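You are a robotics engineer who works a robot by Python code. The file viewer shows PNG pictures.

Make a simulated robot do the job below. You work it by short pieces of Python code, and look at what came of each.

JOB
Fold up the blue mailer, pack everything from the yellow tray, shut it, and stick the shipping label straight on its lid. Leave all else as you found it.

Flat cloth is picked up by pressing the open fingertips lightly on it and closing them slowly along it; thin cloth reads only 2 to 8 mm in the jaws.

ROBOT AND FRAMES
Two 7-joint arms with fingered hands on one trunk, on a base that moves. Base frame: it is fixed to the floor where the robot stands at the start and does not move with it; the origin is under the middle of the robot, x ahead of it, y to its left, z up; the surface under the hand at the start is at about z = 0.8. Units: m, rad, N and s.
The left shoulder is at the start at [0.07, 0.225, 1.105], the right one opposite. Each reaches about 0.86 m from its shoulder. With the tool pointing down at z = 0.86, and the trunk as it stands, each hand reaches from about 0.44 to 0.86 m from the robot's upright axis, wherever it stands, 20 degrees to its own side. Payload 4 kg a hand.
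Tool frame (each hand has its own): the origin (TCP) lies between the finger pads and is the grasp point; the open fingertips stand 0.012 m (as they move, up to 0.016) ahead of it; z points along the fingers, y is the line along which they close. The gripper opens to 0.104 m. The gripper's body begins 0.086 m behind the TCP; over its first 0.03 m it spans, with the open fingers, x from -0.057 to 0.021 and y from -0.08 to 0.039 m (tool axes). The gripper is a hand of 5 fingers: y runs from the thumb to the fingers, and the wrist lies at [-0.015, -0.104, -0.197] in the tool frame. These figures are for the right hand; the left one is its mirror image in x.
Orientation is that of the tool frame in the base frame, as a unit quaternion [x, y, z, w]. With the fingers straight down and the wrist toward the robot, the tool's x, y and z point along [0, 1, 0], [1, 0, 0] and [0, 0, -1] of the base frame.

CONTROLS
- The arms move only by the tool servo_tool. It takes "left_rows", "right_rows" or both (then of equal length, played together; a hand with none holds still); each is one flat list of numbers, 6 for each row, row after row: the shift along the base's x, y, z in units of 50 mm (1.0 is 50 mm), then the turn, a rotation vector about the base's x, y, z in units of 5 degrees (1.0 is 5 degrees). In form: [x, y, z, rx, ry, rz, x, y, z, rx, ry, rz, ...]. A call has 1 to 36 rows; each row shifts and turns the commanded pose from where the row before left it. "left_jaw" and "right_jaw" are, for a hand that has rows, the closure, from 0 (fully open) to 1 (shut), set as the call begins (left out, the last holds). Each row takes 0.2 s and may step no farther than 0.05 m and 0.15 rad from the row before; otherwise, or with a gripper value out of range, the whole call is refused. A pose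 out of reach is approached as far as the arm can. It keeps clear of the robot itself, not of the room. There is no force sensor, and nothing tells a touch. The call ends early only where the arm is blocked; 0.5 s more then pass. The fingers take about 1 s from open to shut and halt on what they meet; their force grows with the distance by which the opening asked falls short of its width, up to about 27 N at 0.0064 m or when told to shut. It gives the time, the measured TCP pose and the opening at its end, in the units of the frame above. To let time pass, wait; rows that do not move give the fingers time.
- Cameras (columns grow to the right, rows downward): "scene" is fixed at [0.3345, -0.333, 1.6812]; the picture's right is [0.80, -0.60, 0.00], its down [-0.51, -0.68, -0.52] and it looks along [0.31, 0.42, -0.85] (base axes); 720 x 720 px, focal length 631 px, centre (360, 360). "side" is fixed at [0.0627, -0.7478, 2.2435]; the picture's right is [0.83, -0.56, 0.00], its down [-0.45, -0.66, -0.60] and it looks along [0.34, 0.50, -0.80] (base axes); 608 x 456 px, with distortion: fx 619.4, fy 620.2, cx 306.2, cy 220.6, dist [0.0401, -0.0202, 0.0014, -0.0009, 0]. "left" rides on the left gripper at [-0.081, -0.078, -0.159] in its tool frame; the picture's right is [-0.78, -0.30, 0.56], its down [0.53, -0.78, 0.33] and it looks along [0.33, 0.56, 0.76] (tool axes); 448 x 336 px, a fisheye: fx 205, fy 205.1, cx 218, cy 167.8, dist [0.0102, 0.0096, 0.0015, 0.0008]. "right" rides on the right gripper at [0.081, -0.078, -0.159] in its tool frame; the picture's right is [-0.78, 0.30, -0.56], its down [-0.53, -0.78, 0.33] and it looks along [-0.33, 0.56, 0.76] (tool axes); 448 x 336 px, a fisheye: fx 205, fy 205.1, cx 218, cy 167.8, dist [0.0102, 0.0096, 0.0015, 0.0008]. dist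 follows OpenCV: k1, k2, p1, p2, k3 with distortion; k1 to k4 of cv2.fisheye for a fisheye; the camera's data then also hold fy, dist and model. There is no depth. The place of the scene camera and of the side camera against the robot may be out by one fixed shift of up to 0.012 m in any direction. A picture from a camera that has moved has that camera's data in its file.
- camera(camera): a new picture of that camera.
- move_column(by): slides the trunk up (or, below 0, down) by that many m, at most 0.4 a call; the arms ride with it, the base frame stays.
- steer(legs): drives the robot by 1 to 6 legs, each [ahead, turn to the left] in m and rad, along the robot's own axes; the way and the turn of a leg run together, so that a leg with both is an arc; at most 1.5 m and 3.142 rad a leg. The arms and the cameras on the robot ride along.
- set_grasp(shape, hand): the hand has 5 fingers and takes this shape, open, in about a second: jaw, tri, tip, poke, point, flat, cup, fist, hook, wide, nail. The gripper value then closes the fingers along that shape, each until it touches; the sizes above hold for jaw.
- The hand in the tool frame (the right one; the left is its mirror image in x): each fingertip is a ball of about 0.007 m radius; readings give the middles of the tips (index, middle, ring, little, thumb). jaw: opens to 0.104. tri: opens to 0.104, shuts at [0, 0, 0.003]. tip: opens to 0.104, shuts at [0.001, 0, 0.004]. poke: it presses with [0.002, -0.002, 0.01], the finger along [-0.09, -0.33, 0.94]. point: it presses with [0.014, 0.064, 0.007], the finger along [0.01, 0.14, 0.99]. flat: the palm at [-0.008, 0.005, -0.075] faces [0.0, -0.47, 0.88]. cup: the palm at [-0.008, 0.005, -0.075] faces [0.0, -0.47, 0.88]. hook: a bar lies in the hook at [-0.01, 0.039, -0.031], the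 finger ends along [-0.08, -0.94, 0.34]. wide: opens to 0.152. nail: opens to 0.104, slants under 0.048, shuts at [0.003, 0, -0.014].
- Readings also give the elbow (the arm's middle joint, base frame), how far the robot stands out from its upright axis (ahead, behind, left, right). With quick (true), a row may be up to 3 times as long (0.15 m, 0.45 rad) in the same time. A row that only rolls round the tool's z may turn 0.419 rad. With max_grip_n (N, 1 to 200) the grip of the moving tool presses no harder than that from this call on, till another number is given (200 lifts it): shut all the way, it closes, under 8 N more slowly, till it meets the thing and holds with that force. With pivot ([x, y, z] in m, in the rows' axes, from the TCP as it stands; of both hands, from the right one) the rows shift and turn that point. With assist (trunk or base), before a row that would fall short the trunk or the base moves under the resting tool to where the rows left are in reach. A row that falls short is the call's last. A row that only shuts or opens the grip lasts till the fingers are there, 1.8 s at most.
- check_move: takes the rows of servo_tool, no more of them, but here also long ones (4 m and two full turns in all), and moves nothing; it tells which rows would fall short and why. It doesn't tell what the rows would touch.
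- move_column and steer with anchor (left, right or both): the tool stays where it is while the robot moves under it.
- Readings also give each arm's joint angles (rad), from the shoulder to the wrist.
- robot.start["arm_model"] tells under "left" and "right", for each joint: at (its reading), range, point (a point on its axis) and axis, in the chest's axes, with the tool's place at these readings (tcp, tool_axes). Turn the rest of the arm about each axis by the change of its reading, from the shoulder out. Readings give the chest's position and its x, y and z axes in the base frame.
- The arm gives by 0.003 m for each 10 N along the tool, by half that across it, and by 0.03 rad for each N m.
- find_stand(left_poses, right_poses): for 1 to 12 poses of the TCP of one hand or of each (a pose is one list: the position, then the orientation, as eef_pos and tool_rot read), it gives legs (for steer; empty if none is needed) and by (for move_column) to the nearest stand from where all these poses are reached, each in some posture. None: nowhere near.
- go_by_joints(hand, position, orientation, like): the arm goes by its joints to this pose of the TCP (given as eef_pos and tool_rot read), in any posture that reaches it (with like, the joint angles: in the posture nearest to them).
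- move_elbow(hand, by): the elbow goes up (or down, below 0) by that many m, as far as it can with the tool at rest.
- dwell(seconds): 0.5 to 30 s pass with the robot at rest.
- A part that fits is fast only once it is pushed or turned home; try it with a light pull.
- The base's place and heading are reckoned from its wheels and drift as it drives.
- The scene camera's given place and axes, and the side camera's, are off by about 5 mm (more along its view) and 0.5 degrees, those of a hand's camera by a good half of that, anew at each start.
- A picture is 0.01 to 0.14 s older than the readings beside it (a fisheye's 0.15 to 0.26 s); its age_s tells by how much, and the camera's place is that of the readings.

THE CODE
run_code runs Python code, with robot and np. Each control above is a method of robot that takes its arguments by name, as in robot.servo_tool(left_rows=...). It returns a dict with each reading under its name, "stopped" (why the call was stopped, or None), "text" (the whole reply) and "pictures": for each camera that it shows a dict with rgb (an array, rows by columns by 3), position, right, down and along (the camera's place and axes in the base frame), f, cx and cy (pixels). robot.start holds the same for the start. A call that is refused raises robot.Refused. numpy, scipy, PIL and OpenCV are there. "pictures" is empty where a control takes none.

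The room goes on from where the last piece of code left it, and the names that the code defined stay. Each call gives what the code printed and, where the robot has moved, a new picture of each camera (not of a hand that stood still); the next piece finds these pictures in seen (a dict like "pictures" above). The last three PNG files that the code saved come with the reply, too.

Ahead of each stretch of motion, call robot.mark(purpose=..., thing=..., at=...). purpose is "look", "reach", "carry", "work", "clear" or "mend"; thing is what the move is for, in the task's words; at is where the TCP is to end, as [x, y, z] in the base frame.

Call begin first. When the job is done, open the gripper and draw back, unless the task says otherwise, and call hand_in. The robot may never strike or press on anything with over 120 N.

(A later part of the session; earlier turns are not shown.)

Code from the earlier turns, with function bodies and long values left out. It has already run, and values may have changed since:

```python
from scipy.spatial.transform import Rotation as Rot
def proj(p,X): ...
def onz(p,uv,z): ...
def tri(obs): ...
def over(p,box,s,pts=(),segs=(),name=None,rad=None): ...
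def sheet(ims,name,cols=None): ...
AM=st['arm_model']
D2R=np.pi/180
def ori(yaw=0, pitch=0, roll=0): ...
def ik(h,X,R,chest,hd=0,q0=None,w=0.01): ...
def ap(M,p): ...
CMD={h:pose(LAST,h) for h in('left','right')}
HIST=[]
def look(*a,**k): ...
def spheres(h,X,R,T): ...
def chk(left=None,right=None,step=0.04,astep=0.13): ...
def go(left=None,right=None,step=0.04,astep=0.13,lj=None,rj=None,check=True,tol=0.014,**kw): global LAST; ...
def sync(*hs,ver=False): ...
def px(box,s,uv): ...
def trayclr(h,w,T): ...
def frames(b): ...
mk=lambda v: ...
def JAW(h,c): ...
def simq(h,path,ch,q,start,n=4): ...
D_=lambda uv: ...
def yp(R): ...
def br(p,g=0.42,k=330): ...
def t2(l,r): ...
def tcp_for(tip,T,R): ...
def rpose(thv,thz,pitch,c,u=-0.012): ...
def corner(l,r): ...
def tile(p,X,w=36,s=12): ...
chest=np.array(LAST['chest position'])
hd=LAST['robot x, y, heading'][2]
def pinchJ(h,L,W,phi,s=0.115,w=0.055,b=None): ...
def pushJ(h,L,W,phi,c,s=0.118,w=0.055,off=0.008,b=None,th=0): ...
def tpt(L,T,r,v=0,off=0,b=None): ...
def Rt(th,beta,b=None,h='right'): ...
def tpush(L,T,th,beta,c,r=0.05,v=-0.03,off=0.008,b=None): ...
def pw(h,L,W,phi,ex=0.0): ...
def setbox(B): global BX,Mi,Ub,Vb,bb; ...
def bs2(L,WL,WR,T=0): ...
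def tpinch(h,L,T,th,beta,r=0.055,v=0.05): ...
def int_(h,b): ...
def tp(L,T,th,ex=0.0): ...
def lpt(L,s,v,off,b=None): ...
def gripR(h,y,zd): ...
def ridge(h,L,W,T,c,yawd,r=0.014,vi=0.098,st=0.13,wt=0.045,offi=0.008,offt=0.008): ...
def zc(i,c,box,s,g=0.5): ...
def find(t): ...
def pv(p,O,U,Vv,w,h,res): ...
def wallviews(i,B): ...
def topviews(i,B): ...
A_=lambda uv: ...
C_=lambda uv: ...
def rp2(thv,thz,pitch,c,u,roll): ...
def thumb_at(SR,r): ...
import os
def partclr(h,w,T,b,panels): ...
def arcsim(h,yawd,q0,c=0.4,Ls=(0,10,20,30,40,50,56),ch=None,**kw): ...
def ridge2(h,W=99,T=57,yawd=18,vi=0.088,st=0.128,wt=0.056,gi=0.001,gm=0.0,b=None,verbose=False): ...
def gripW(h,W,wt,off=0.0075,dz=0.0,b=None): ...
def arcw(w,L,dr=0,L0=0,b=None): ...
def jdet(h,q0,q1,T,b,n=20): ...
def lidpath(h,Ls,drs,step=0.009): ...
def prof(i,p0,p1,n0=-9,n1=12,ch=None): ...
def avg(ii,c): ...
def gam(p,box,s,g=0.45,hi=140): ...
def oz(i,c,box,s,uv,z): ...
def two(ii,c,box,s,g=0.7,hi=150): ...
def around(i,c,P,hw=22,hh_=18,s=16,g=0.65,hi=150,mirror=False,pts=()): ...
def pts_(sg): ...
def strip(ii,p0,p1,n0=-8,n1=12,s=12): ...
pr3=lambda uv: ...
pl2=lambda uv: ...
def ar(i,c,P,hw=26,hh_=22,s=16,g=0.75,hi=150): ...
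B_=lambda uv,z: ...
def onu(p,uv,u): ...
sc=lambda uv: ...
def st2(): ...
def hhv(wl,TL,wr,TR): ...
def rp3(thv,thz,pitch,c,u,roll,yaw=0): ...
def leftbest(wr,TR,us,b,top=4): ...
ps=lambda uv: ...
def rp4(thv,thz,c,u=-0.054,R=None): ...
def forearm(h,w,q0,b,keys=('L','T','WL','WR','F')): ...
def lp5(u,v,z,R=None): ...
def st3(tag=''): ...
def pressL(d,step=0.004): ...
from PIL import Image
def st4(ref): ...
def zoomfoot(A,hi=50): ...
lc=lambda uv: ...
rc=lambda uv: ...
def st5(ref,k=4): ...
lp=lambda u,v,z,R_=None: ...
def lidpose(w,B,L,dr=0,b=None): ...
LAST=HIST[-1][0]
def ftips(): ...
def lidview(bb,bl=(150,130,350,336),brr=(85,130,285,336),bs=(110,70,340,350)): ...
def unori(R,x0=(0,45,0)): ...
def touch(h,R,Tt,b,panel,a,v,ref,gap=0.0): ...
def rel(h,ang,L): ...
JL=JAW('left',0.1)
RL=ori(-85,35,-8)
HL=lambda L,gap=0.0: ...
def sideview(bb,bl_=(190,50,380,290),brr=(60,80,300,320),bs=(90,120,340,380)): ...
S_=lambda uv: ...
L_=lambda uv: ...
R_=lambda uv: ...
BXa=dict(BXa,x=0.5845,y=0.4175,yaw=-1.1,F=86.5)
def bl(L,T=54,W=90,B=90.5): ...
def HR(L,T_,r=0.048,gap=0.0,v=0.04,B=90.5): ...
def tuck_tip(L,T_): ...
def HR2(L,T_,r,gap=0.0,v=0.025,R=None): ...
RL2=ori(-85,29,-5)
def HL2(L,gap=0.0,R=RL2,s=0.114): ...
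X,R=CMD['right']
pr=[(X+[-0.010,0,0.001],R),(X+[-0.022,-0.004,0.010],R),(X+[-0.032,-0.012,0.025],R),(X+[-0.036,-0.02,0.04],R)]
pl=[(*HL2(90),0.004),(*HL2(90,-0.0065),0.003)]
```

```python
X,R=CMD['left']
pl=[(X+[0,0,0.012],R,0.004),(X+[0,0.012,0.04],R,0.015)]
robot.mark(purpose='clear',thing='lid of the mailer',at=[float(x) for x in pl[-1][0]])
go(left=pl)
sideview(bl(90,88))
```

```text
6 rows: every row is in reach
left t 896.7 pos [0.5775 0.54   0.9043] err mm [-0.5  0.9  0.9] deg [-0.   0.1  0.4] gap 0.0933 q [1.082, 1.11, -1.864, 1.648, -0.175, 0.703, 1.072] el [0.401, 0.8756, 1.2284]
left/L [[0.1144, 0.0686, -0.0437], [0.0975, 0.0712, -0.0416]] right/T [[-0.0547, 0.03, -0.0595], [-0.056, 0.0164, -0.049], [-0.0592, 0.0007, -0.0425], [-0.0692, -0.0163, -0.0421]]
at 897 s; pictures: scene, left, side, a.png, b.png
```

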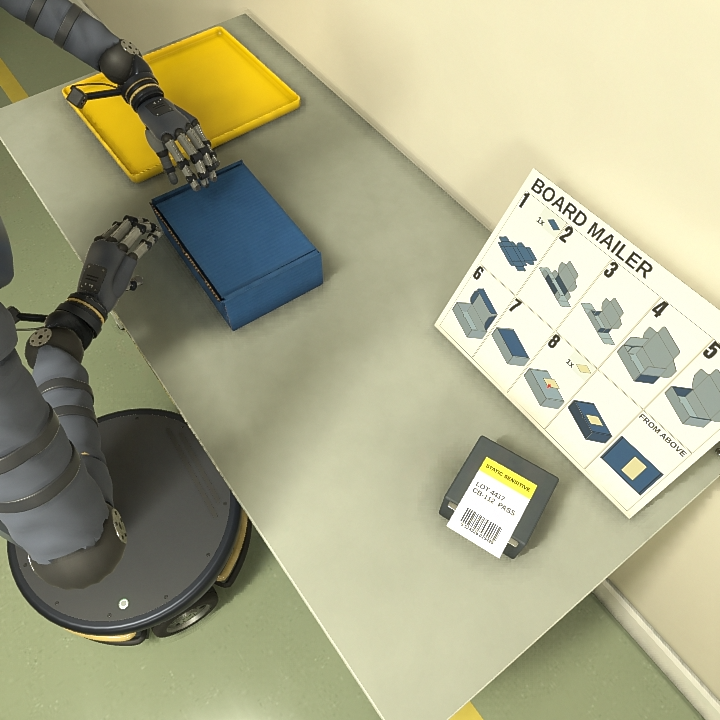

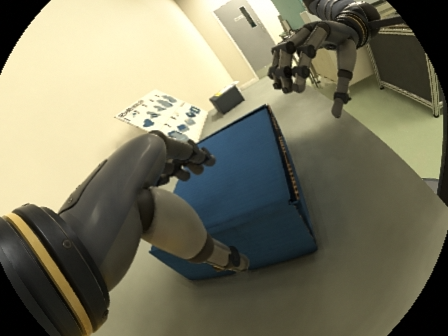

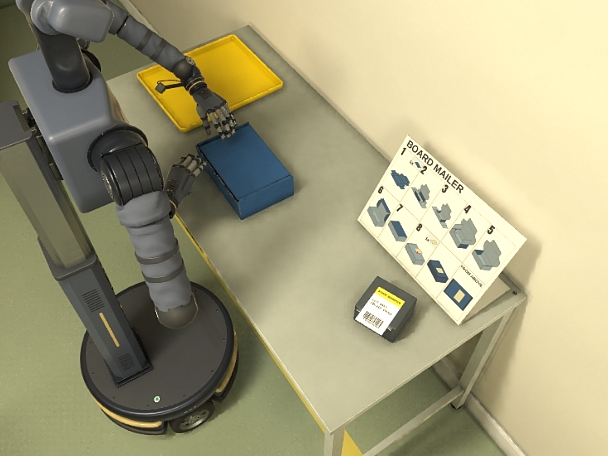

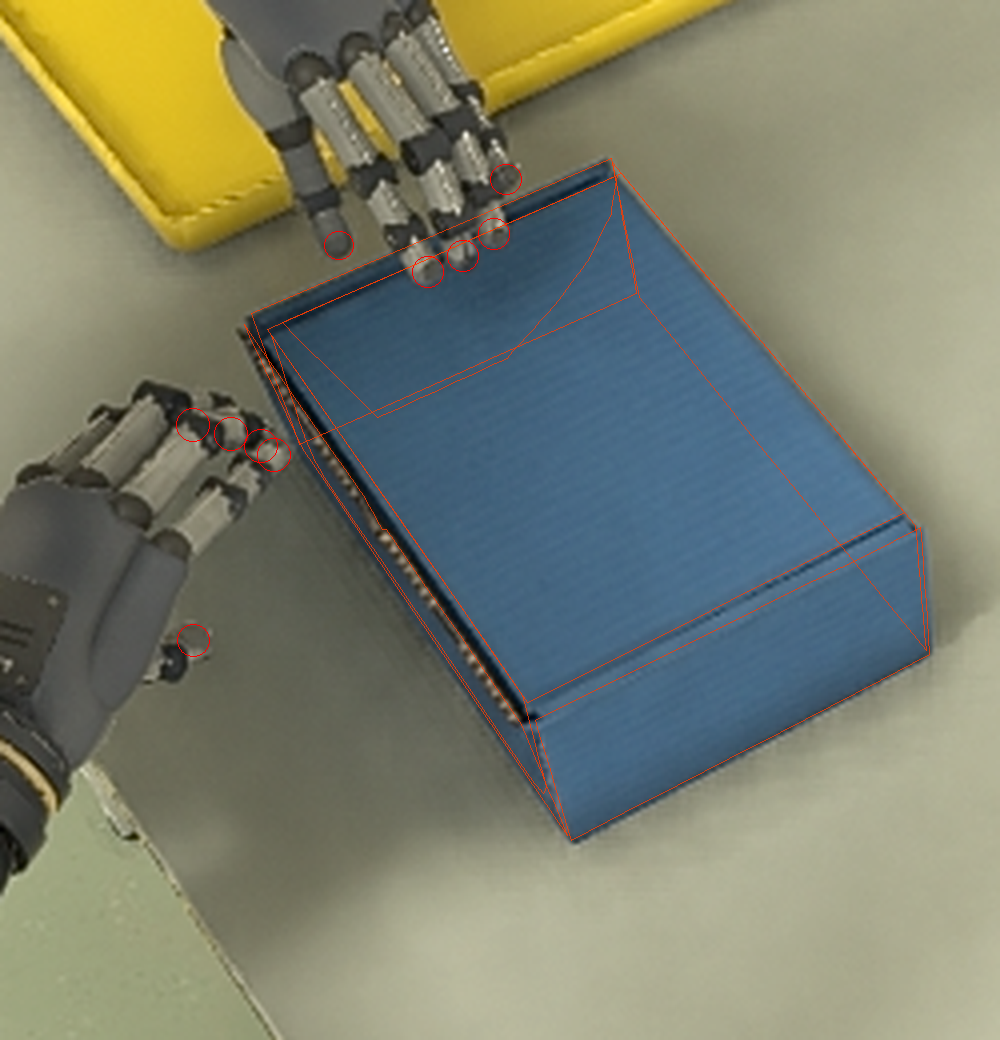

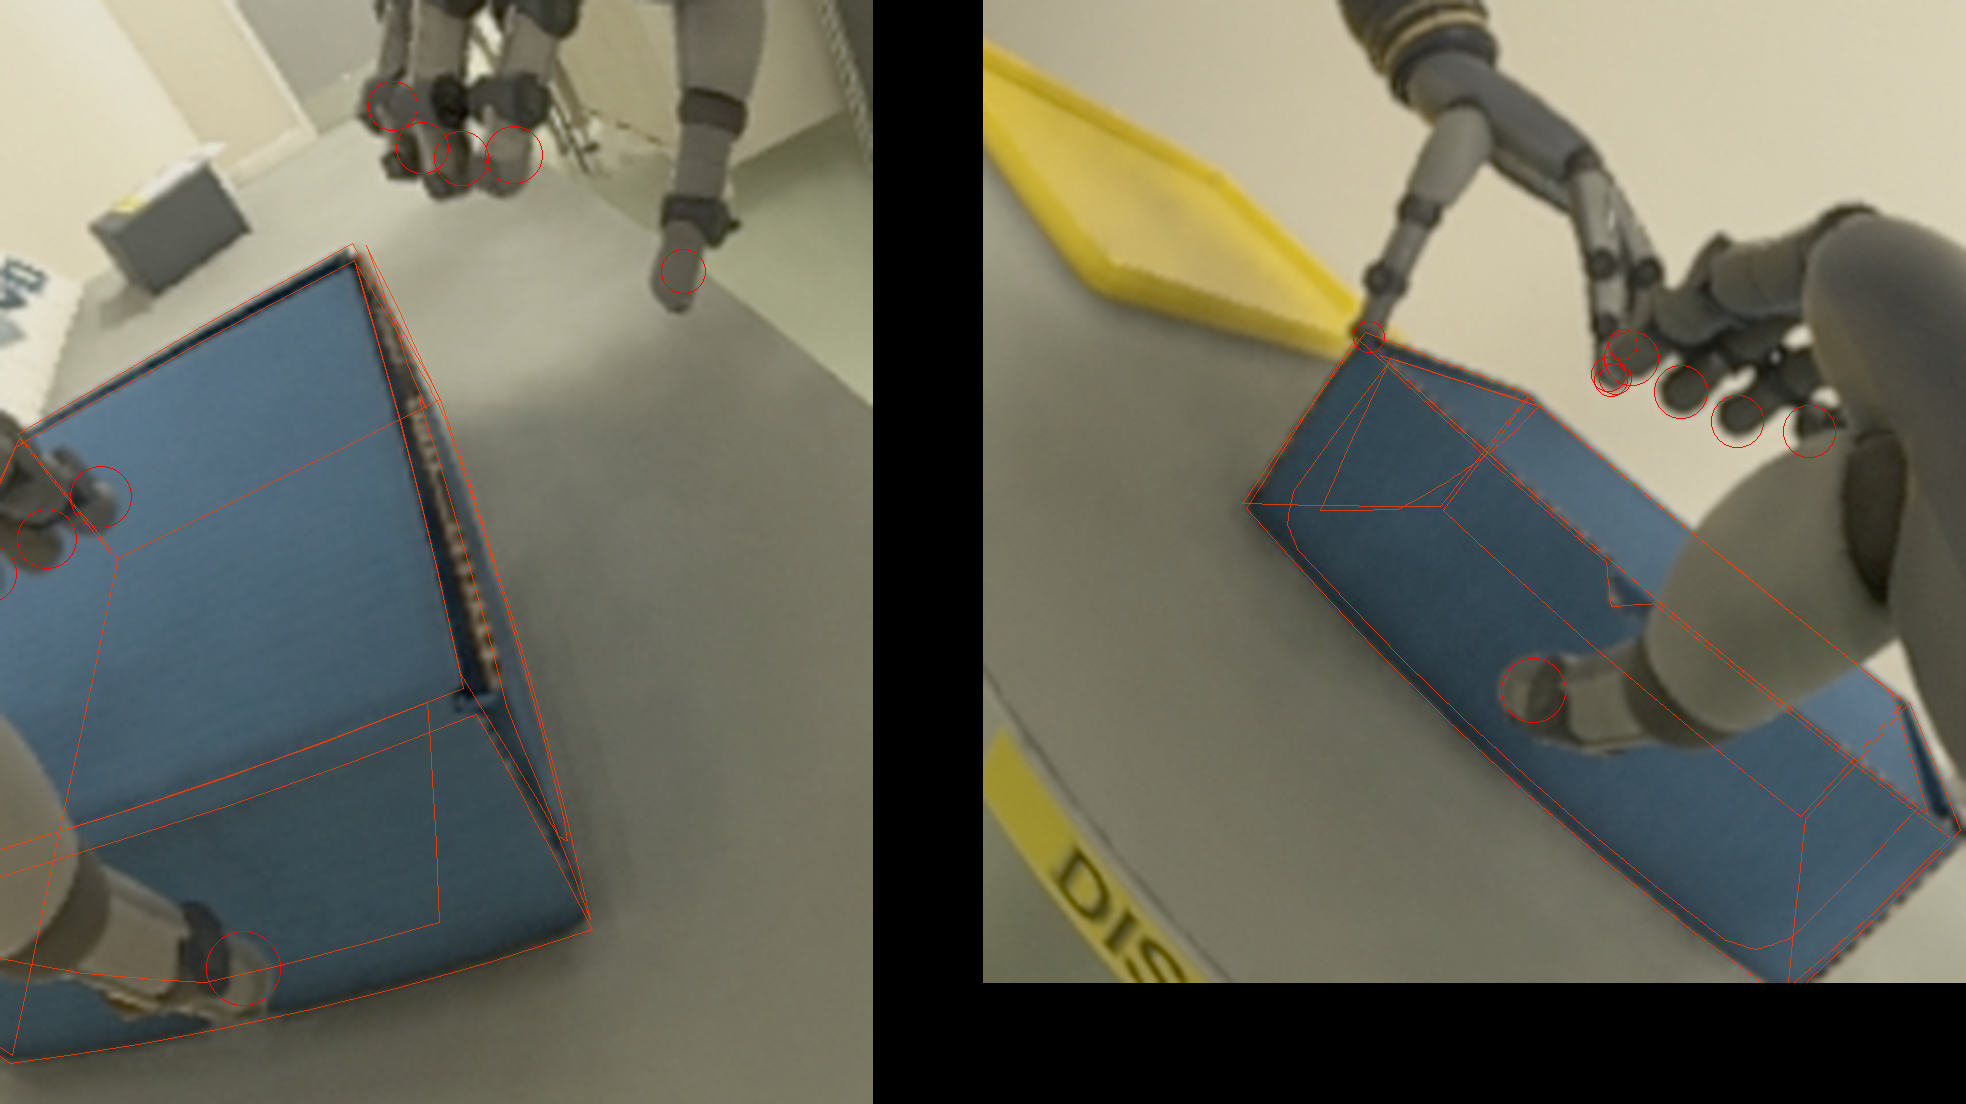

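```python
n0=len(HIST)
for i in range(4): look(bl(90,88))
IDX=list(range(n0,n0+4)); print(IDX)
a=gam(avg(IDX,'scene'),(425,420,575,570),6.4,0.7,255); b=gam(avg(IDX,'side'),(340,262,430,352),10.6,0.7,255)
sheet([a,b],'a.png')
c=gam(avg(IDX,'left'),(195,70,265,125),14,0.7,255); d=gam(avg(IDX,'scene'),(500,340,690,520),5,0.9,255)
sheet([c,d],'b.png'); os.remove('c.png')
```

```text
[343, 344, 345, 346]
at 897 s; pictures: a.png, b.png
```

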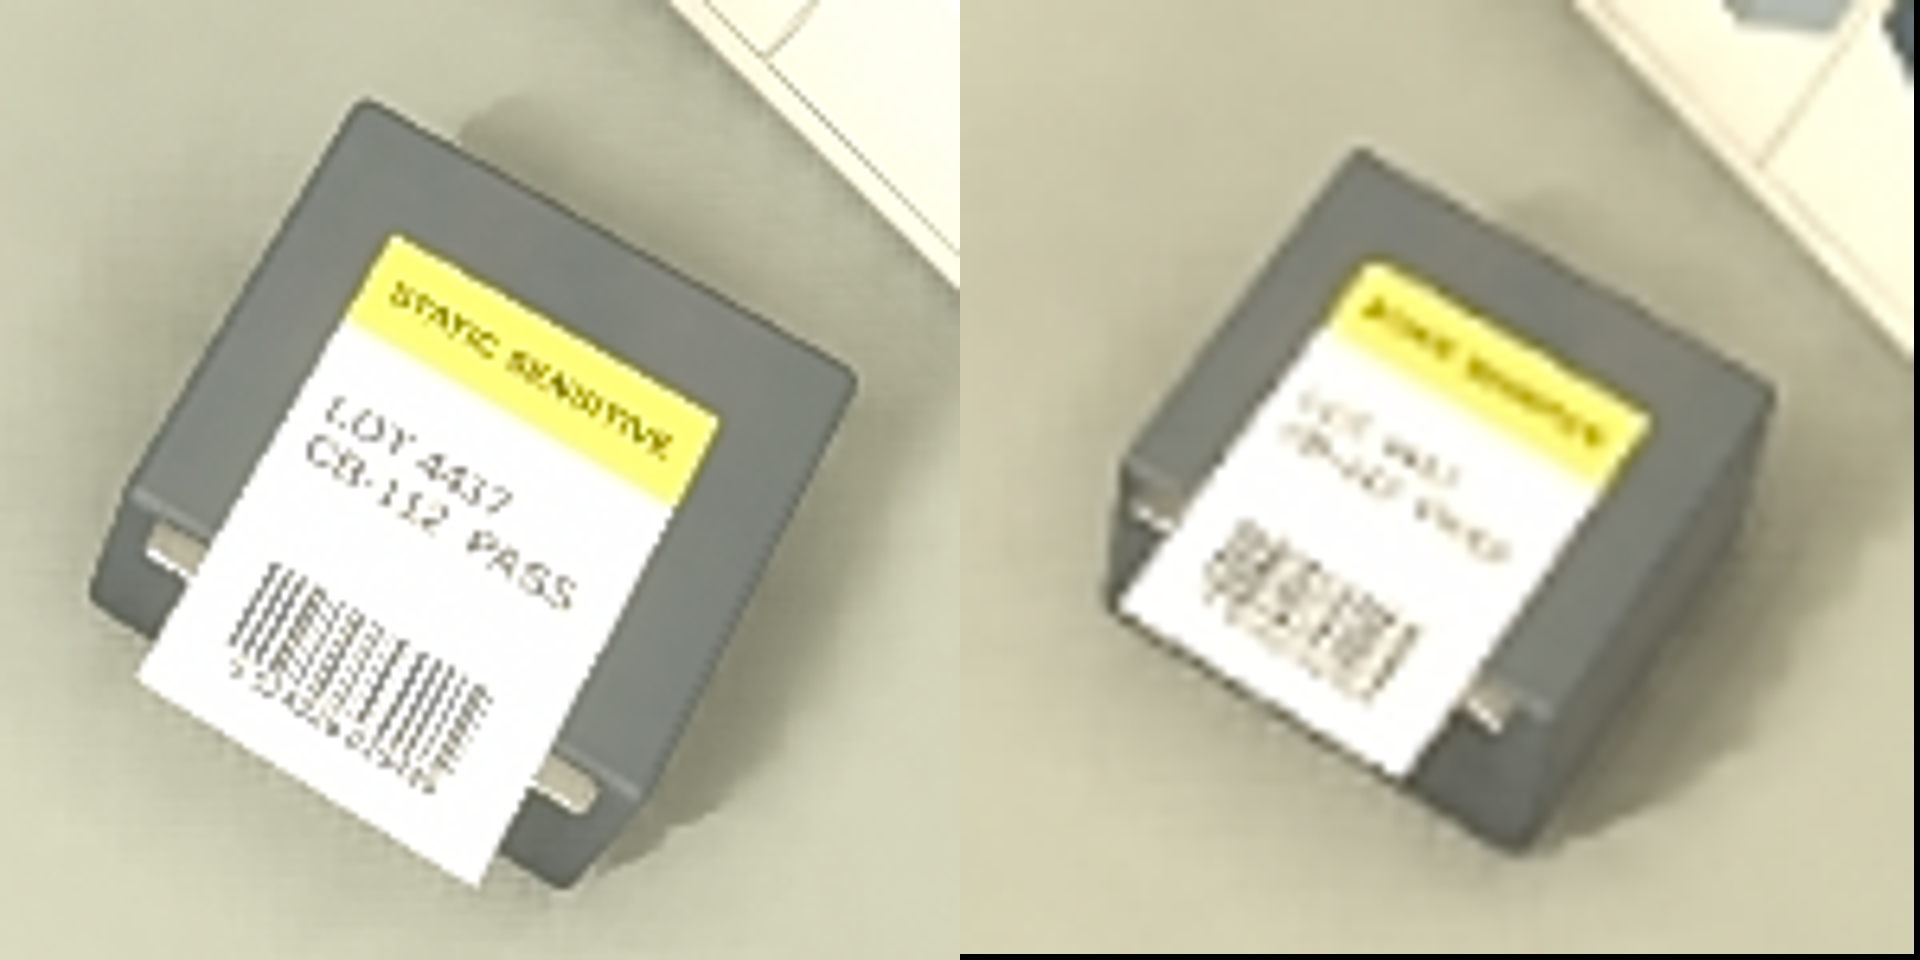

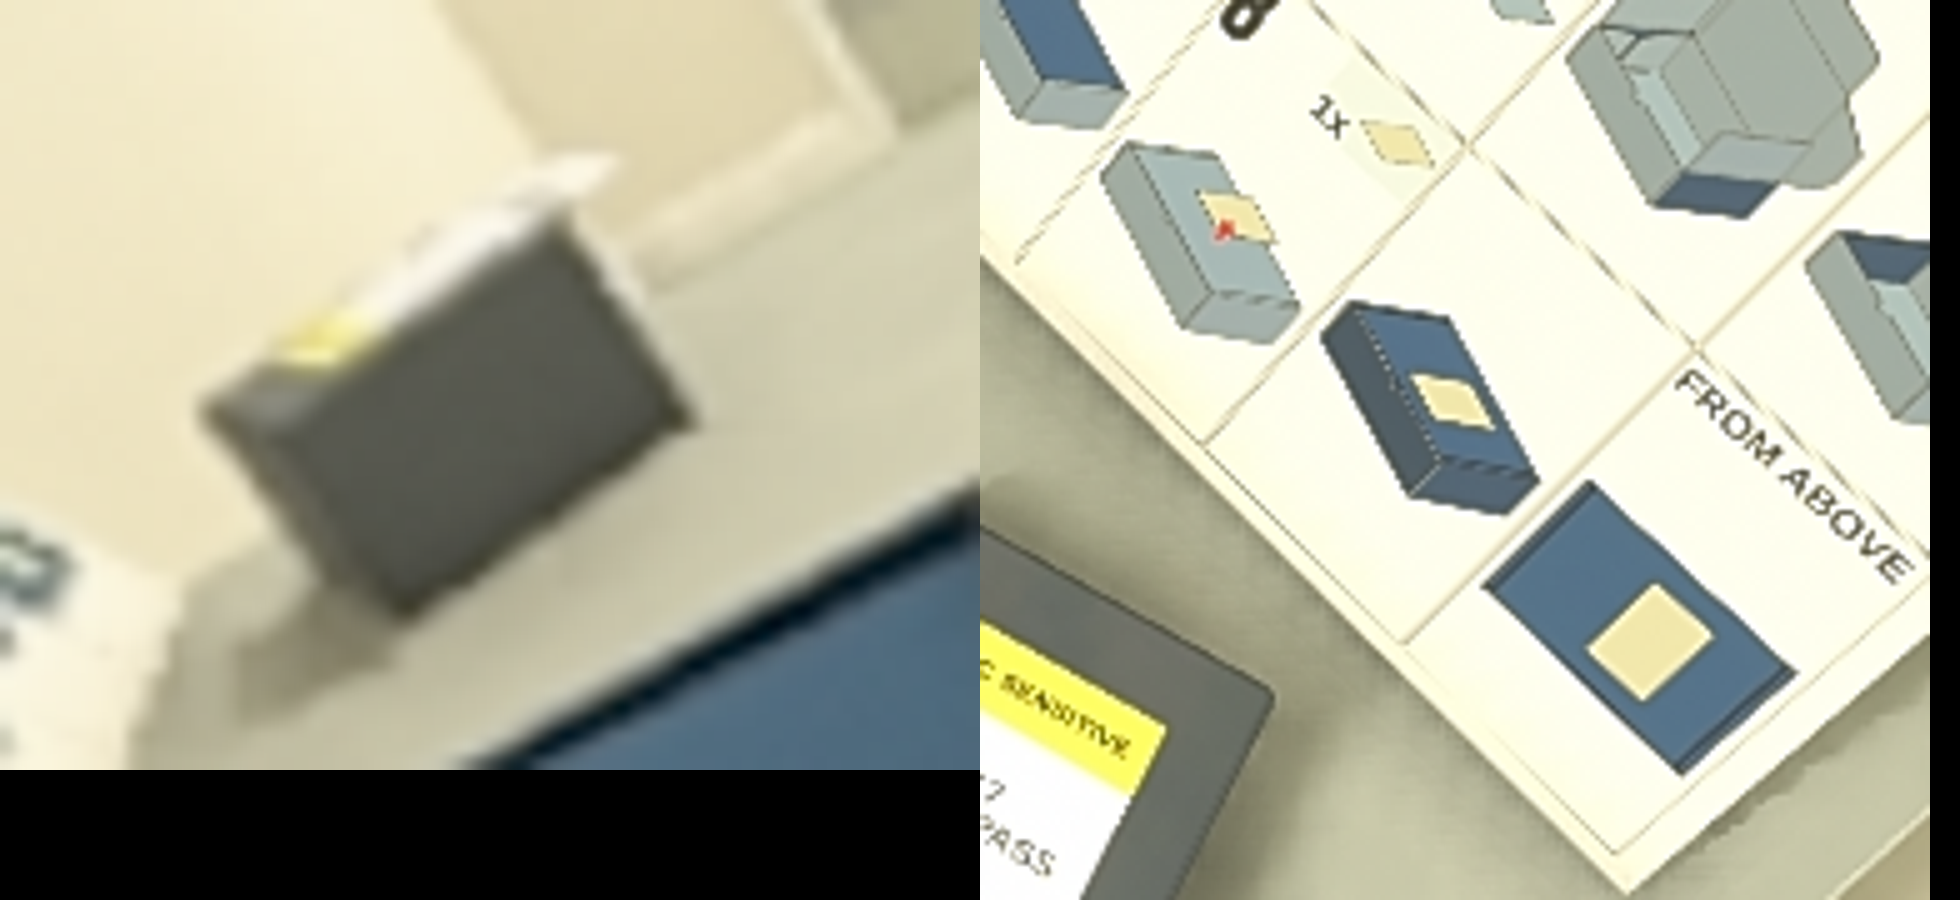

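```python
import cv2
Ps=avg(IDX,'scene'); Pd=avg(IDX,'side'); Pl=avg(IDX,'left')
o=(500,340); q=[px(o,5,(a-980,b)) for a,b in [(1590,481),(1797,672),(1682,775),(1483,586)]]
W,Hh=0.272,0.182; k=3000
dst=np.float32([[0,0],[W*k,0],[W*k,Hh*k],[0,Hh*k]])+80
Hm=cv2.getPerspectiveTransform(np.float32(q),dst)
im=cv2.warpPerspective(Ps['rgb'].astype(np.uint8),Hm,(int(W*k+160),int(Hh*k+160)),flags=cv2.INTER_CUBIC)
Image.fromarray(im).save('a.png')
ql=np.float32([px(o,5,(a-980,b)) for a,b in [(1657,582),(1714,636),(1643,702),(1586,650)]])
print((cv2.perspectiveTransform(ql[None],Hm)[0]-80)/k-[W/2,Hh/2])
s0=(425,420); d0=(340,262)
S=lambda a,b:px(s0,6.4,(a,b)); D=lambda a,b:px(d0,10.6,(a-960,b)); Lf=lambda a,b:px((195,70),14,(a,b))
pts={'lab_BL':(S(392,233),D(1372,258)),'lab_BR':(S(721,420),D(1653,416)),'lab_FR':(S(479,888),D(1405,779)),'lab_FL':(S(135,679),D(1118,608)),
 'top_BL':(S(362,94),D(1358,144)),'top_BR':(S(862,379),D(1780,390)),'top_FR':(S(640,798),D(1550,712)),'top_FL':(S(126,492),D(1120,460)),'bot_FL':(S(88,600),D(1104,604)),'bot_FR':(S(566,894),D(1522,860))}
for n,(a,b) in pts.items():
    X,e=tri([(Ps,a),(Pd,b)]); print(n,np.round(X,4),np.round(e,1).tolist(), np.round(onz(Ps,a,0.799 if 'bot' in n else 0.88),4), np.round((proj(Pl,X)+0.5-(195,70))*14))
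```

```text
[[-0.0186 -0.0571]
 [ 0.0574 -0.0561]
 [ 0.0579  0.0593]
 [-0.0179  0.0609]]
lab_BL [ 0.668  -0.1496  0.8771] [[0.3, -0.2], [-0.1, 0.1]] [ 0.6663 -0.1502  0.88  ] [338. 348.]
lab_BR [ 0.6957 -0.2218  0.8781] [[0.6, -0.4], [-0.3, 0.2]] [ 0.6938 -0.222   0.88  ] [284. 338.]
lab_FR [ 0.5889 -0.2633  0.8765] [[0.5, -0.3], [-0.3, 0.1]] [ 0.587  -0.2634  0.88  ] [572. 141.]
lab_FL [ 0.5607 -0.1912  0.8761] [[0.3, -0.1], [-0.2, 0.1]] [ 0.5591 -0.1917  0.88  ] [651. 134.]
top_BL [ 0.6865 -0.1204  0.8737] [[0.4, -0.3], [-0.2, 0.2]] [ 0.6829 -0.122   0.88  ] [283. 417.]
top_BR [ 0.7264 -0.2326  0.877 ] [[0.3, -0.3], [-0.2, 0.1]] [ 0.7243 -0.233   0.88  ] [211. 383.]
top_FR [ 0.6262 -0.2693  0.8788] [[0.5, -0.3], [-0.3, 0.2]] [ 0.625  -0.2692  0.88  ] [472. 191.]
top_FL [ 0.5844 -0.1601  0.8765] [[0.3, -0.1], [-0.1, 0.1]] [ 0.5829 -0.1607  0.88  ] [582. 192.]
bot_FL [ 0.5841 -0.1606  0.8069] [[0.4, -0.1], [-0.2, 0.1]] [ 0.5859 -0.1591  0.799 ] [711. 386.]
bot_FR [ 0.6272 -0.2703  0.8041] [[0.6, -0.3], [-0.3, 0.2]] [ 0.628  -0.2699  0.799 ] [594. 376.]
at 897 s; pictures: a.png
```

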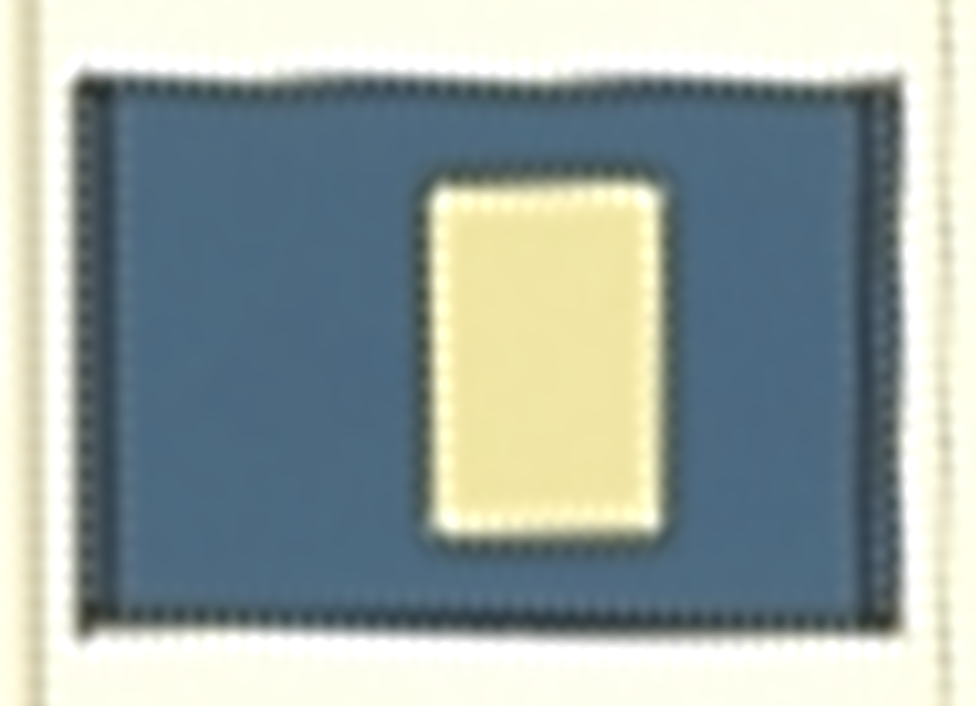

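```python
LF=np.array([0.5748,-0.2272,0.877]); LY=21.2; ld=np.array([np.cos(LY*D2R),np.sin(LY*D2R),0])
def pin(p,depth=0.012,back=0.0,yaw=LY):
    R=ori(yaw,p,0); c=np.array([-0.001,0,0.0035]); return (LF+ld*(depth-back)-R@c,R)
by=BXa['yaw']; ub=np.array([np.cos(by*D2R),np.sin(by*D2R),0]); vb=np.array([-ub[1],ub[0],0]); C0=np.array([BXa['x'],BXa['y'],0.886])-0.02*vb
def lay(p,h=0.0):
    t=(90-p)*D2R; R=ori(by,p,0); far=C0+ub*0.0575; g=far+0.103*(-ub*np.cos(t)+np.array([0,0,np.sin(t)]))+[0,0,h]; return (g-R@np.array([-0.001,0,0.0035]),R)
qn=np.array(LAST['right_joint angles']); rg=np.array(AM['right']['range']); rng=np.random.default_rng(0)
for dz in (0,-0.08,-0.14,-0.2):
    ch=chest+[0,0,dz]
    for nm,w in (('pin',pin(62)),('lay',lay(62))):
        q,e1,e2,el=ik('right',w[0],w[1],ch,hd,qn); print(dz,nm,np.round(q,2),round(e1*1e3,1),round(e2,3),np.round(el,3))
def P7(w): return [float(x) for x in np.r_[w[0],Rot.from_matrix(w[1]).as_quat()]]
print(robot.find_stand(right_poses=[P7(pin(62)),P7(pin(62,back=0.06)),P7(lay(62))])['text'])
chk(right=[lay(62,0.03),lay(62)])
```

```text
0 pin [ 0.39  0.84 -1.61  0.13  1.16  1.66  0.79] 3.7 0.02 [ 0.303 -0.092  1.091]
0 lay [-0.06  0.14 -1.18  1.64  1.37  1.19 -1.42] 0.0 0.0 [0.211 0.118 0.98 ]
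-0.08 pin [ 0.35  1.27 -1.38  0.85  1.    1.46  0.59] 0.0 0.0 [ 0.255 -0.168  1.12 ]
-0.08 lay [-0.1   0.12 -1.14  1.9   1.44  1.11 -1.7 ] 0.0 0.0 [0.199 0.122 0.9  ]
-0.14 pin [ 0.25  1.45 -1.22  1.1   0.99  1.37  0.57] 0.0 0.0 [ 0.231 -0.183  1.116]
-0.14 lay [-0.11  0.07 -1.13  2.06  1.52  1.07 -1.92] 0.0 0.0 [0.197 0.138 0.84 ]
-0.2 pin [ 0.14  1.62 -1.09  1.28  1.04  1.32  0.58] 0.0 0.0 [ 0.219 -0.187  1.11 ]
-0.2 lay [-0.08 -0.01 -1.14  2.19  1.63  1.08 -2.16] 0.0 0.0 [0.207 0.164 0.78 ]
legs: [[0.0, -0.785], [0.1061, 0.0], [0.0, 0.785]]
by: -0.1
6 rows: every row is in reach
at 897 s; pictures: scene, side
```

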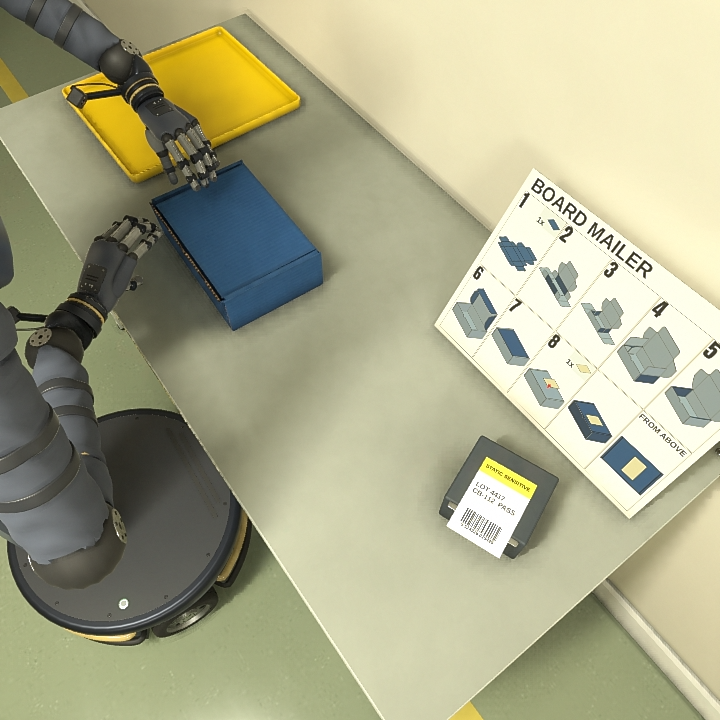

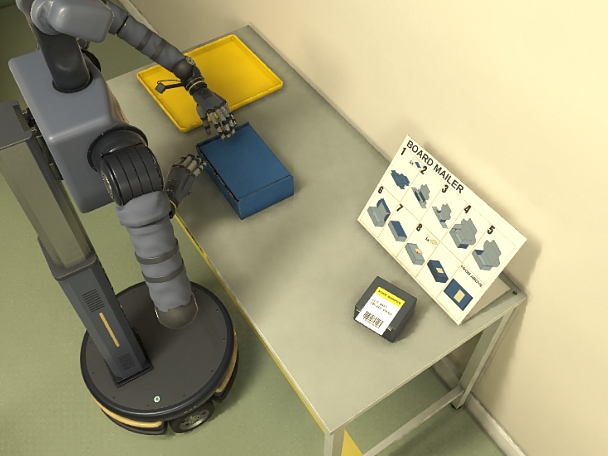

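```python
up=lambda w,dz=0.10:(w[0]+[0,0,dz],w[1])
PP=65
X,R=CMD['right']
pre=pin(PP,0.014,back=0.05)
mid=(np.array([0.47,0.10,0.985]),ori(22,58,0))
route=[mid,up(pre),up(pin(PP,0.014)),up(pin(PP,0.014),0.2),(np.array([0.55,0.1,1.09]),ori(10,62,0)),up(lay(60,0.03)),up(lay(60))]
chk(right=route)
for (q,e,el),w in zip(simq('right',route,chest,qn,CMD['right'],6),route): print(np.round(w[0],3),np.round(q,2),round(e*1e3,1),np.round(el,3))
for p in (65,):
    w=pin(p,0.014); S,N=spheres('right',w[0],w[1],JAW('right',0.66)); N=np.array(N)
    print({n:round((S[N==n,2]-S[N==n,3]).min()-0.799,3) for n in dict.fromkeys(N)})
RLp=ori(-75,5,0); wl=(np.array([0.635,0.50,0.985]),RLp)
chk(left=[up(wl),up((np.array([0.645,0.398,0.897]),RLp))])
print(simq('left',[up(wl),up((np.array([0.645,0.398,0.897]),RLp)),up((np.array([0.56,0.398,0.897]),RLp))],chest,LAST['left_joint angles'],CMD['left']))
```

```text
41 rows: every row is in reach
[0.47  0.1   0.985] [-0.1   1.43 -1.29  2.14  1.25  1.21 -0.59] 0.0 [ 0.209 -0.181  1.244]
[ 0.538 -0.24   0.978] [ 0.12  1.32 -1.19  0.86  1.01  1.57  0.6 ] 0.0 [ 0.23  -0.172  1.21 ]
[ 0.585 -0.222  0.978] [ 0.23  1.28 -1.17  0.89  0.94  1.45  0.6 ] 0.0 [ 0.243 -0.169  1.202]
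[ 0.585 -0.222  1.078] [ 0.21  1.59 -1.16  1.25  1.05  1.37  0.57] 0.0 [ 0.22  -0.187  1.298]
[0.55 0.1  1.09] [ 0.18  1.49 -1.27  2.42  1.68  1.19 -0.88] 0.0 [ 0.224 -0.185  1.267]
[0.566 0.403 1.069] [ 0.23  0.18 -1.4   2.06  1.76  1.45 -1.91] 0.0 [0.301 0.101 0.99 ]
[0.566 0.403 1.039] [ 0.22  0.2  -1.42  1.99  1.73  1.44 -1.81] 0.0 [0.296 0.095 0.99 ]
{np.str_('f0'): np.float64(0.093), np.str_('palm'): np.float64(0.076), np.str_('f1'): np.float64(0.093), np.str_('f2'): np.float64(0.096), np.str_('f3'): np.float64(0.102), np.str_('th'): np.float64(0.047), np.str_('tht'): np.float64(0.048), np.str_('wrist'): np.float64(0.026), np.str_('cam'): np.float64(0.051)}
9 rows: every row is in reach
[(array([ 2.2244,  0.8427, -2.5456,  2.0147, -0.648 ,  0.3887,  2.2069]), np.float64(3.5818194059225956e-06), array([0.4465, 0.8227, 1.435 ])), (array([ 1.9378,  0.4778, -2.4893,  1.8817, -0.6197,  0.0746,  2.2852]), np.float64(6.992454943444257e-07), array([0.5354, 0.7207, 1.4018])), (array([ 1.9874,  0.4983, -2.5456,  2.1814,  0.049 , -0.1917,  1.6142]), np.float64(3.034338044941867e-05), array([0.528 , 0.7279, 1.4138]))]
at 897 s; pictures: scene, side
```

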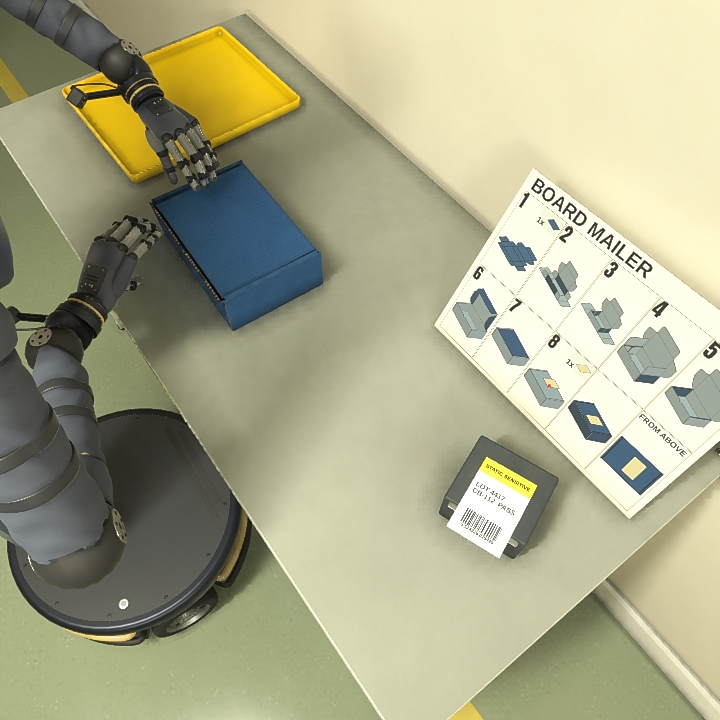

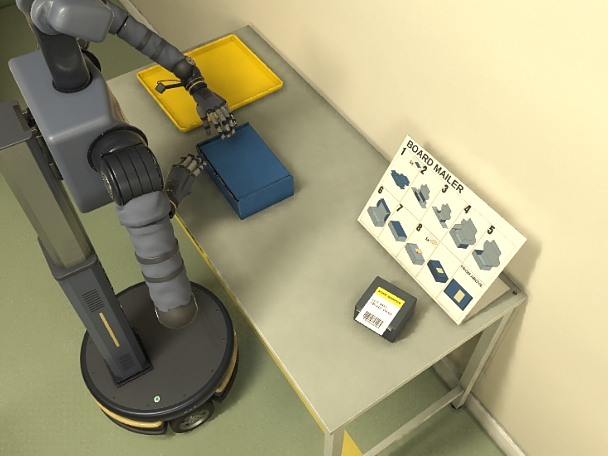

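```python
robot.mark(purpose='reach',thing='shipping label',at=[float(x) for x in pin(PP,0.014)[0]])
LAST=robot.set_grasp(shape='tri',hand='right'); sync(); print(LAST['right_fingertips'],CMD)
Xl,Rl=CMD['left']
pl=[(Xl+[0.004,0.012,0.07],ori(-82,26,-3)),(np.array([0.59,0.56,1.04]),ori(-78,22,0))]
pr=[(np.array([0.445,0.25,0.95]),ori(27,56,-1),0.045),(*up(pre),0.045)]
go(left=pl,right=pr,rj=0.6)
print(LAST['right_fingertips'])
```

```text
[[0.0086, 0.0579, 0.0025], [-0.0088, 0.0579, 0.0031], [-0.0251, -0.0083, -0.0508], [-0.0376, -0.0087, -0.0572], [0.0013, -0.0596, 0.0019]] {'left': (array([0.5779, 0.5398, 0.9034]), array([[ 0.9924,  0.1183, -0.0337],
       [ 0.0868, -0.8676, -0.4896],
       [-0.0872,  0.483 , -0.8713]])), 'right': (array([0.4367, 0.4337, 0.907 ]), array([[-0.5439,  0.4939,  0.6784],
       [ 0.8375,  0.3699,  0.4022],
       [-0.0523,  0.7869, -0.6148]]))}
17 rows: every row is in reach
left t 901.7 pos [0.5886 0.5581 1.0409] err mm [-1.4 -1.9  0.9] deg [-0.3 -0.1  0.3] gap 0.0933 q [1.59, 1.372, -2.021, 2.035, -0.6, 0.564, 1.695] el [0.3455, 0.9075, 1.3037]
right t 901.7 pos [ 0.5369 -0.242   0.9773] err mm [-1.  -1.6 -1.2] deg [ 0.1 -0.1  0.4] gap 0.041 q [0.101, 1.297, -1.14, 0.829, 0.972, 1.58, 0.628] el [0.229, -0.1694, 1.2035]
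[[0.0099, 0.0283, 0.0042], [-0.0085, 0.0279, 0.0044], [-0.0245, -0.0076, -0.0546], [-0.0356, -0.0079, -0.0619], [-0.0002, -0.0295, 0.0029]]
at 902 s; pictures: scene, right, left, side
```

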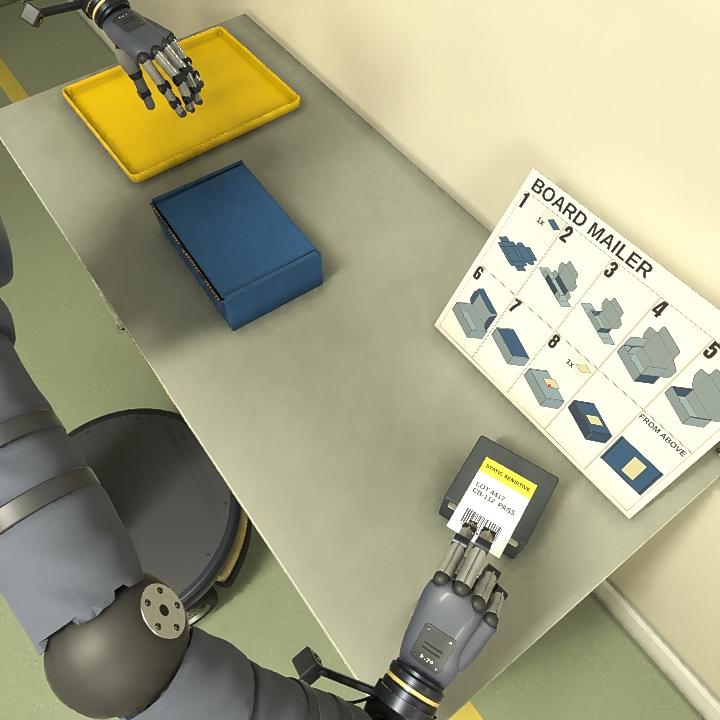

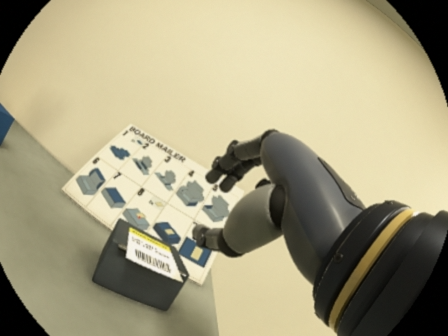

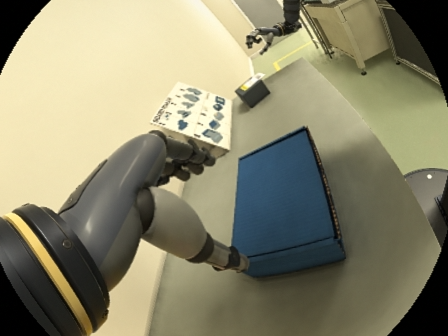

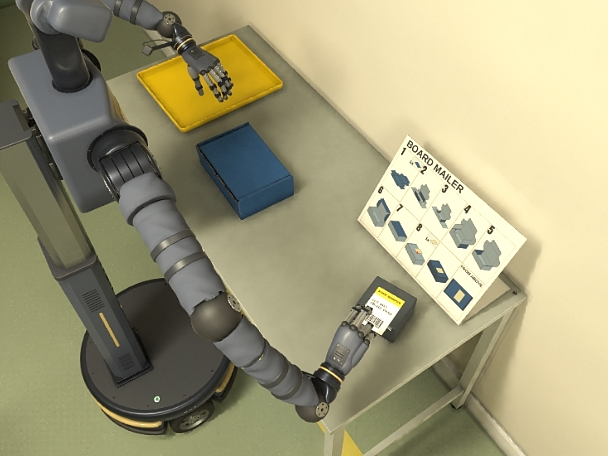

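```python
n0=len(HIST)
for i in range(4): look(bl(90,88))
IDX2=list(range(n0,n0+4)); print(IDX2)
LAB=np.array([[0.668,-0.1496,0.877],[0.6957,-0.2218,0.877],[0.5889,-0.2633,0.877],[0.5607,-0.1912,0.877]])
sgl=[(LAB[i],LAB[(i+1)%4]) for i in range(4)]
Pr=avg(IDX2,'right'); Pr['rgb']=Pr['rgb'].astype(np.uint8)
over(br(Pr,0.7,255),(85,205,205,315),9,(),sgl,'a.png')
gam(avg(IDX2,'scene'),(140,150,335,340),8,0.7,220).save('b.png'); gam(avg(IDX2,'left'),(220,115,360,290),8,0.7,220).save('c.png')
print([(np.round((proj(Pr,X)+0.5-(85,205))*9)).tolist() for X in LAB])
```

```text
[347, 348, 349, 350]
[[403.0, 212.0], [761.0, 396.0], [896.0, 708.0], [376.0, 485.0]]
at 902 s; pictures: a.png, b.png, c.png
```

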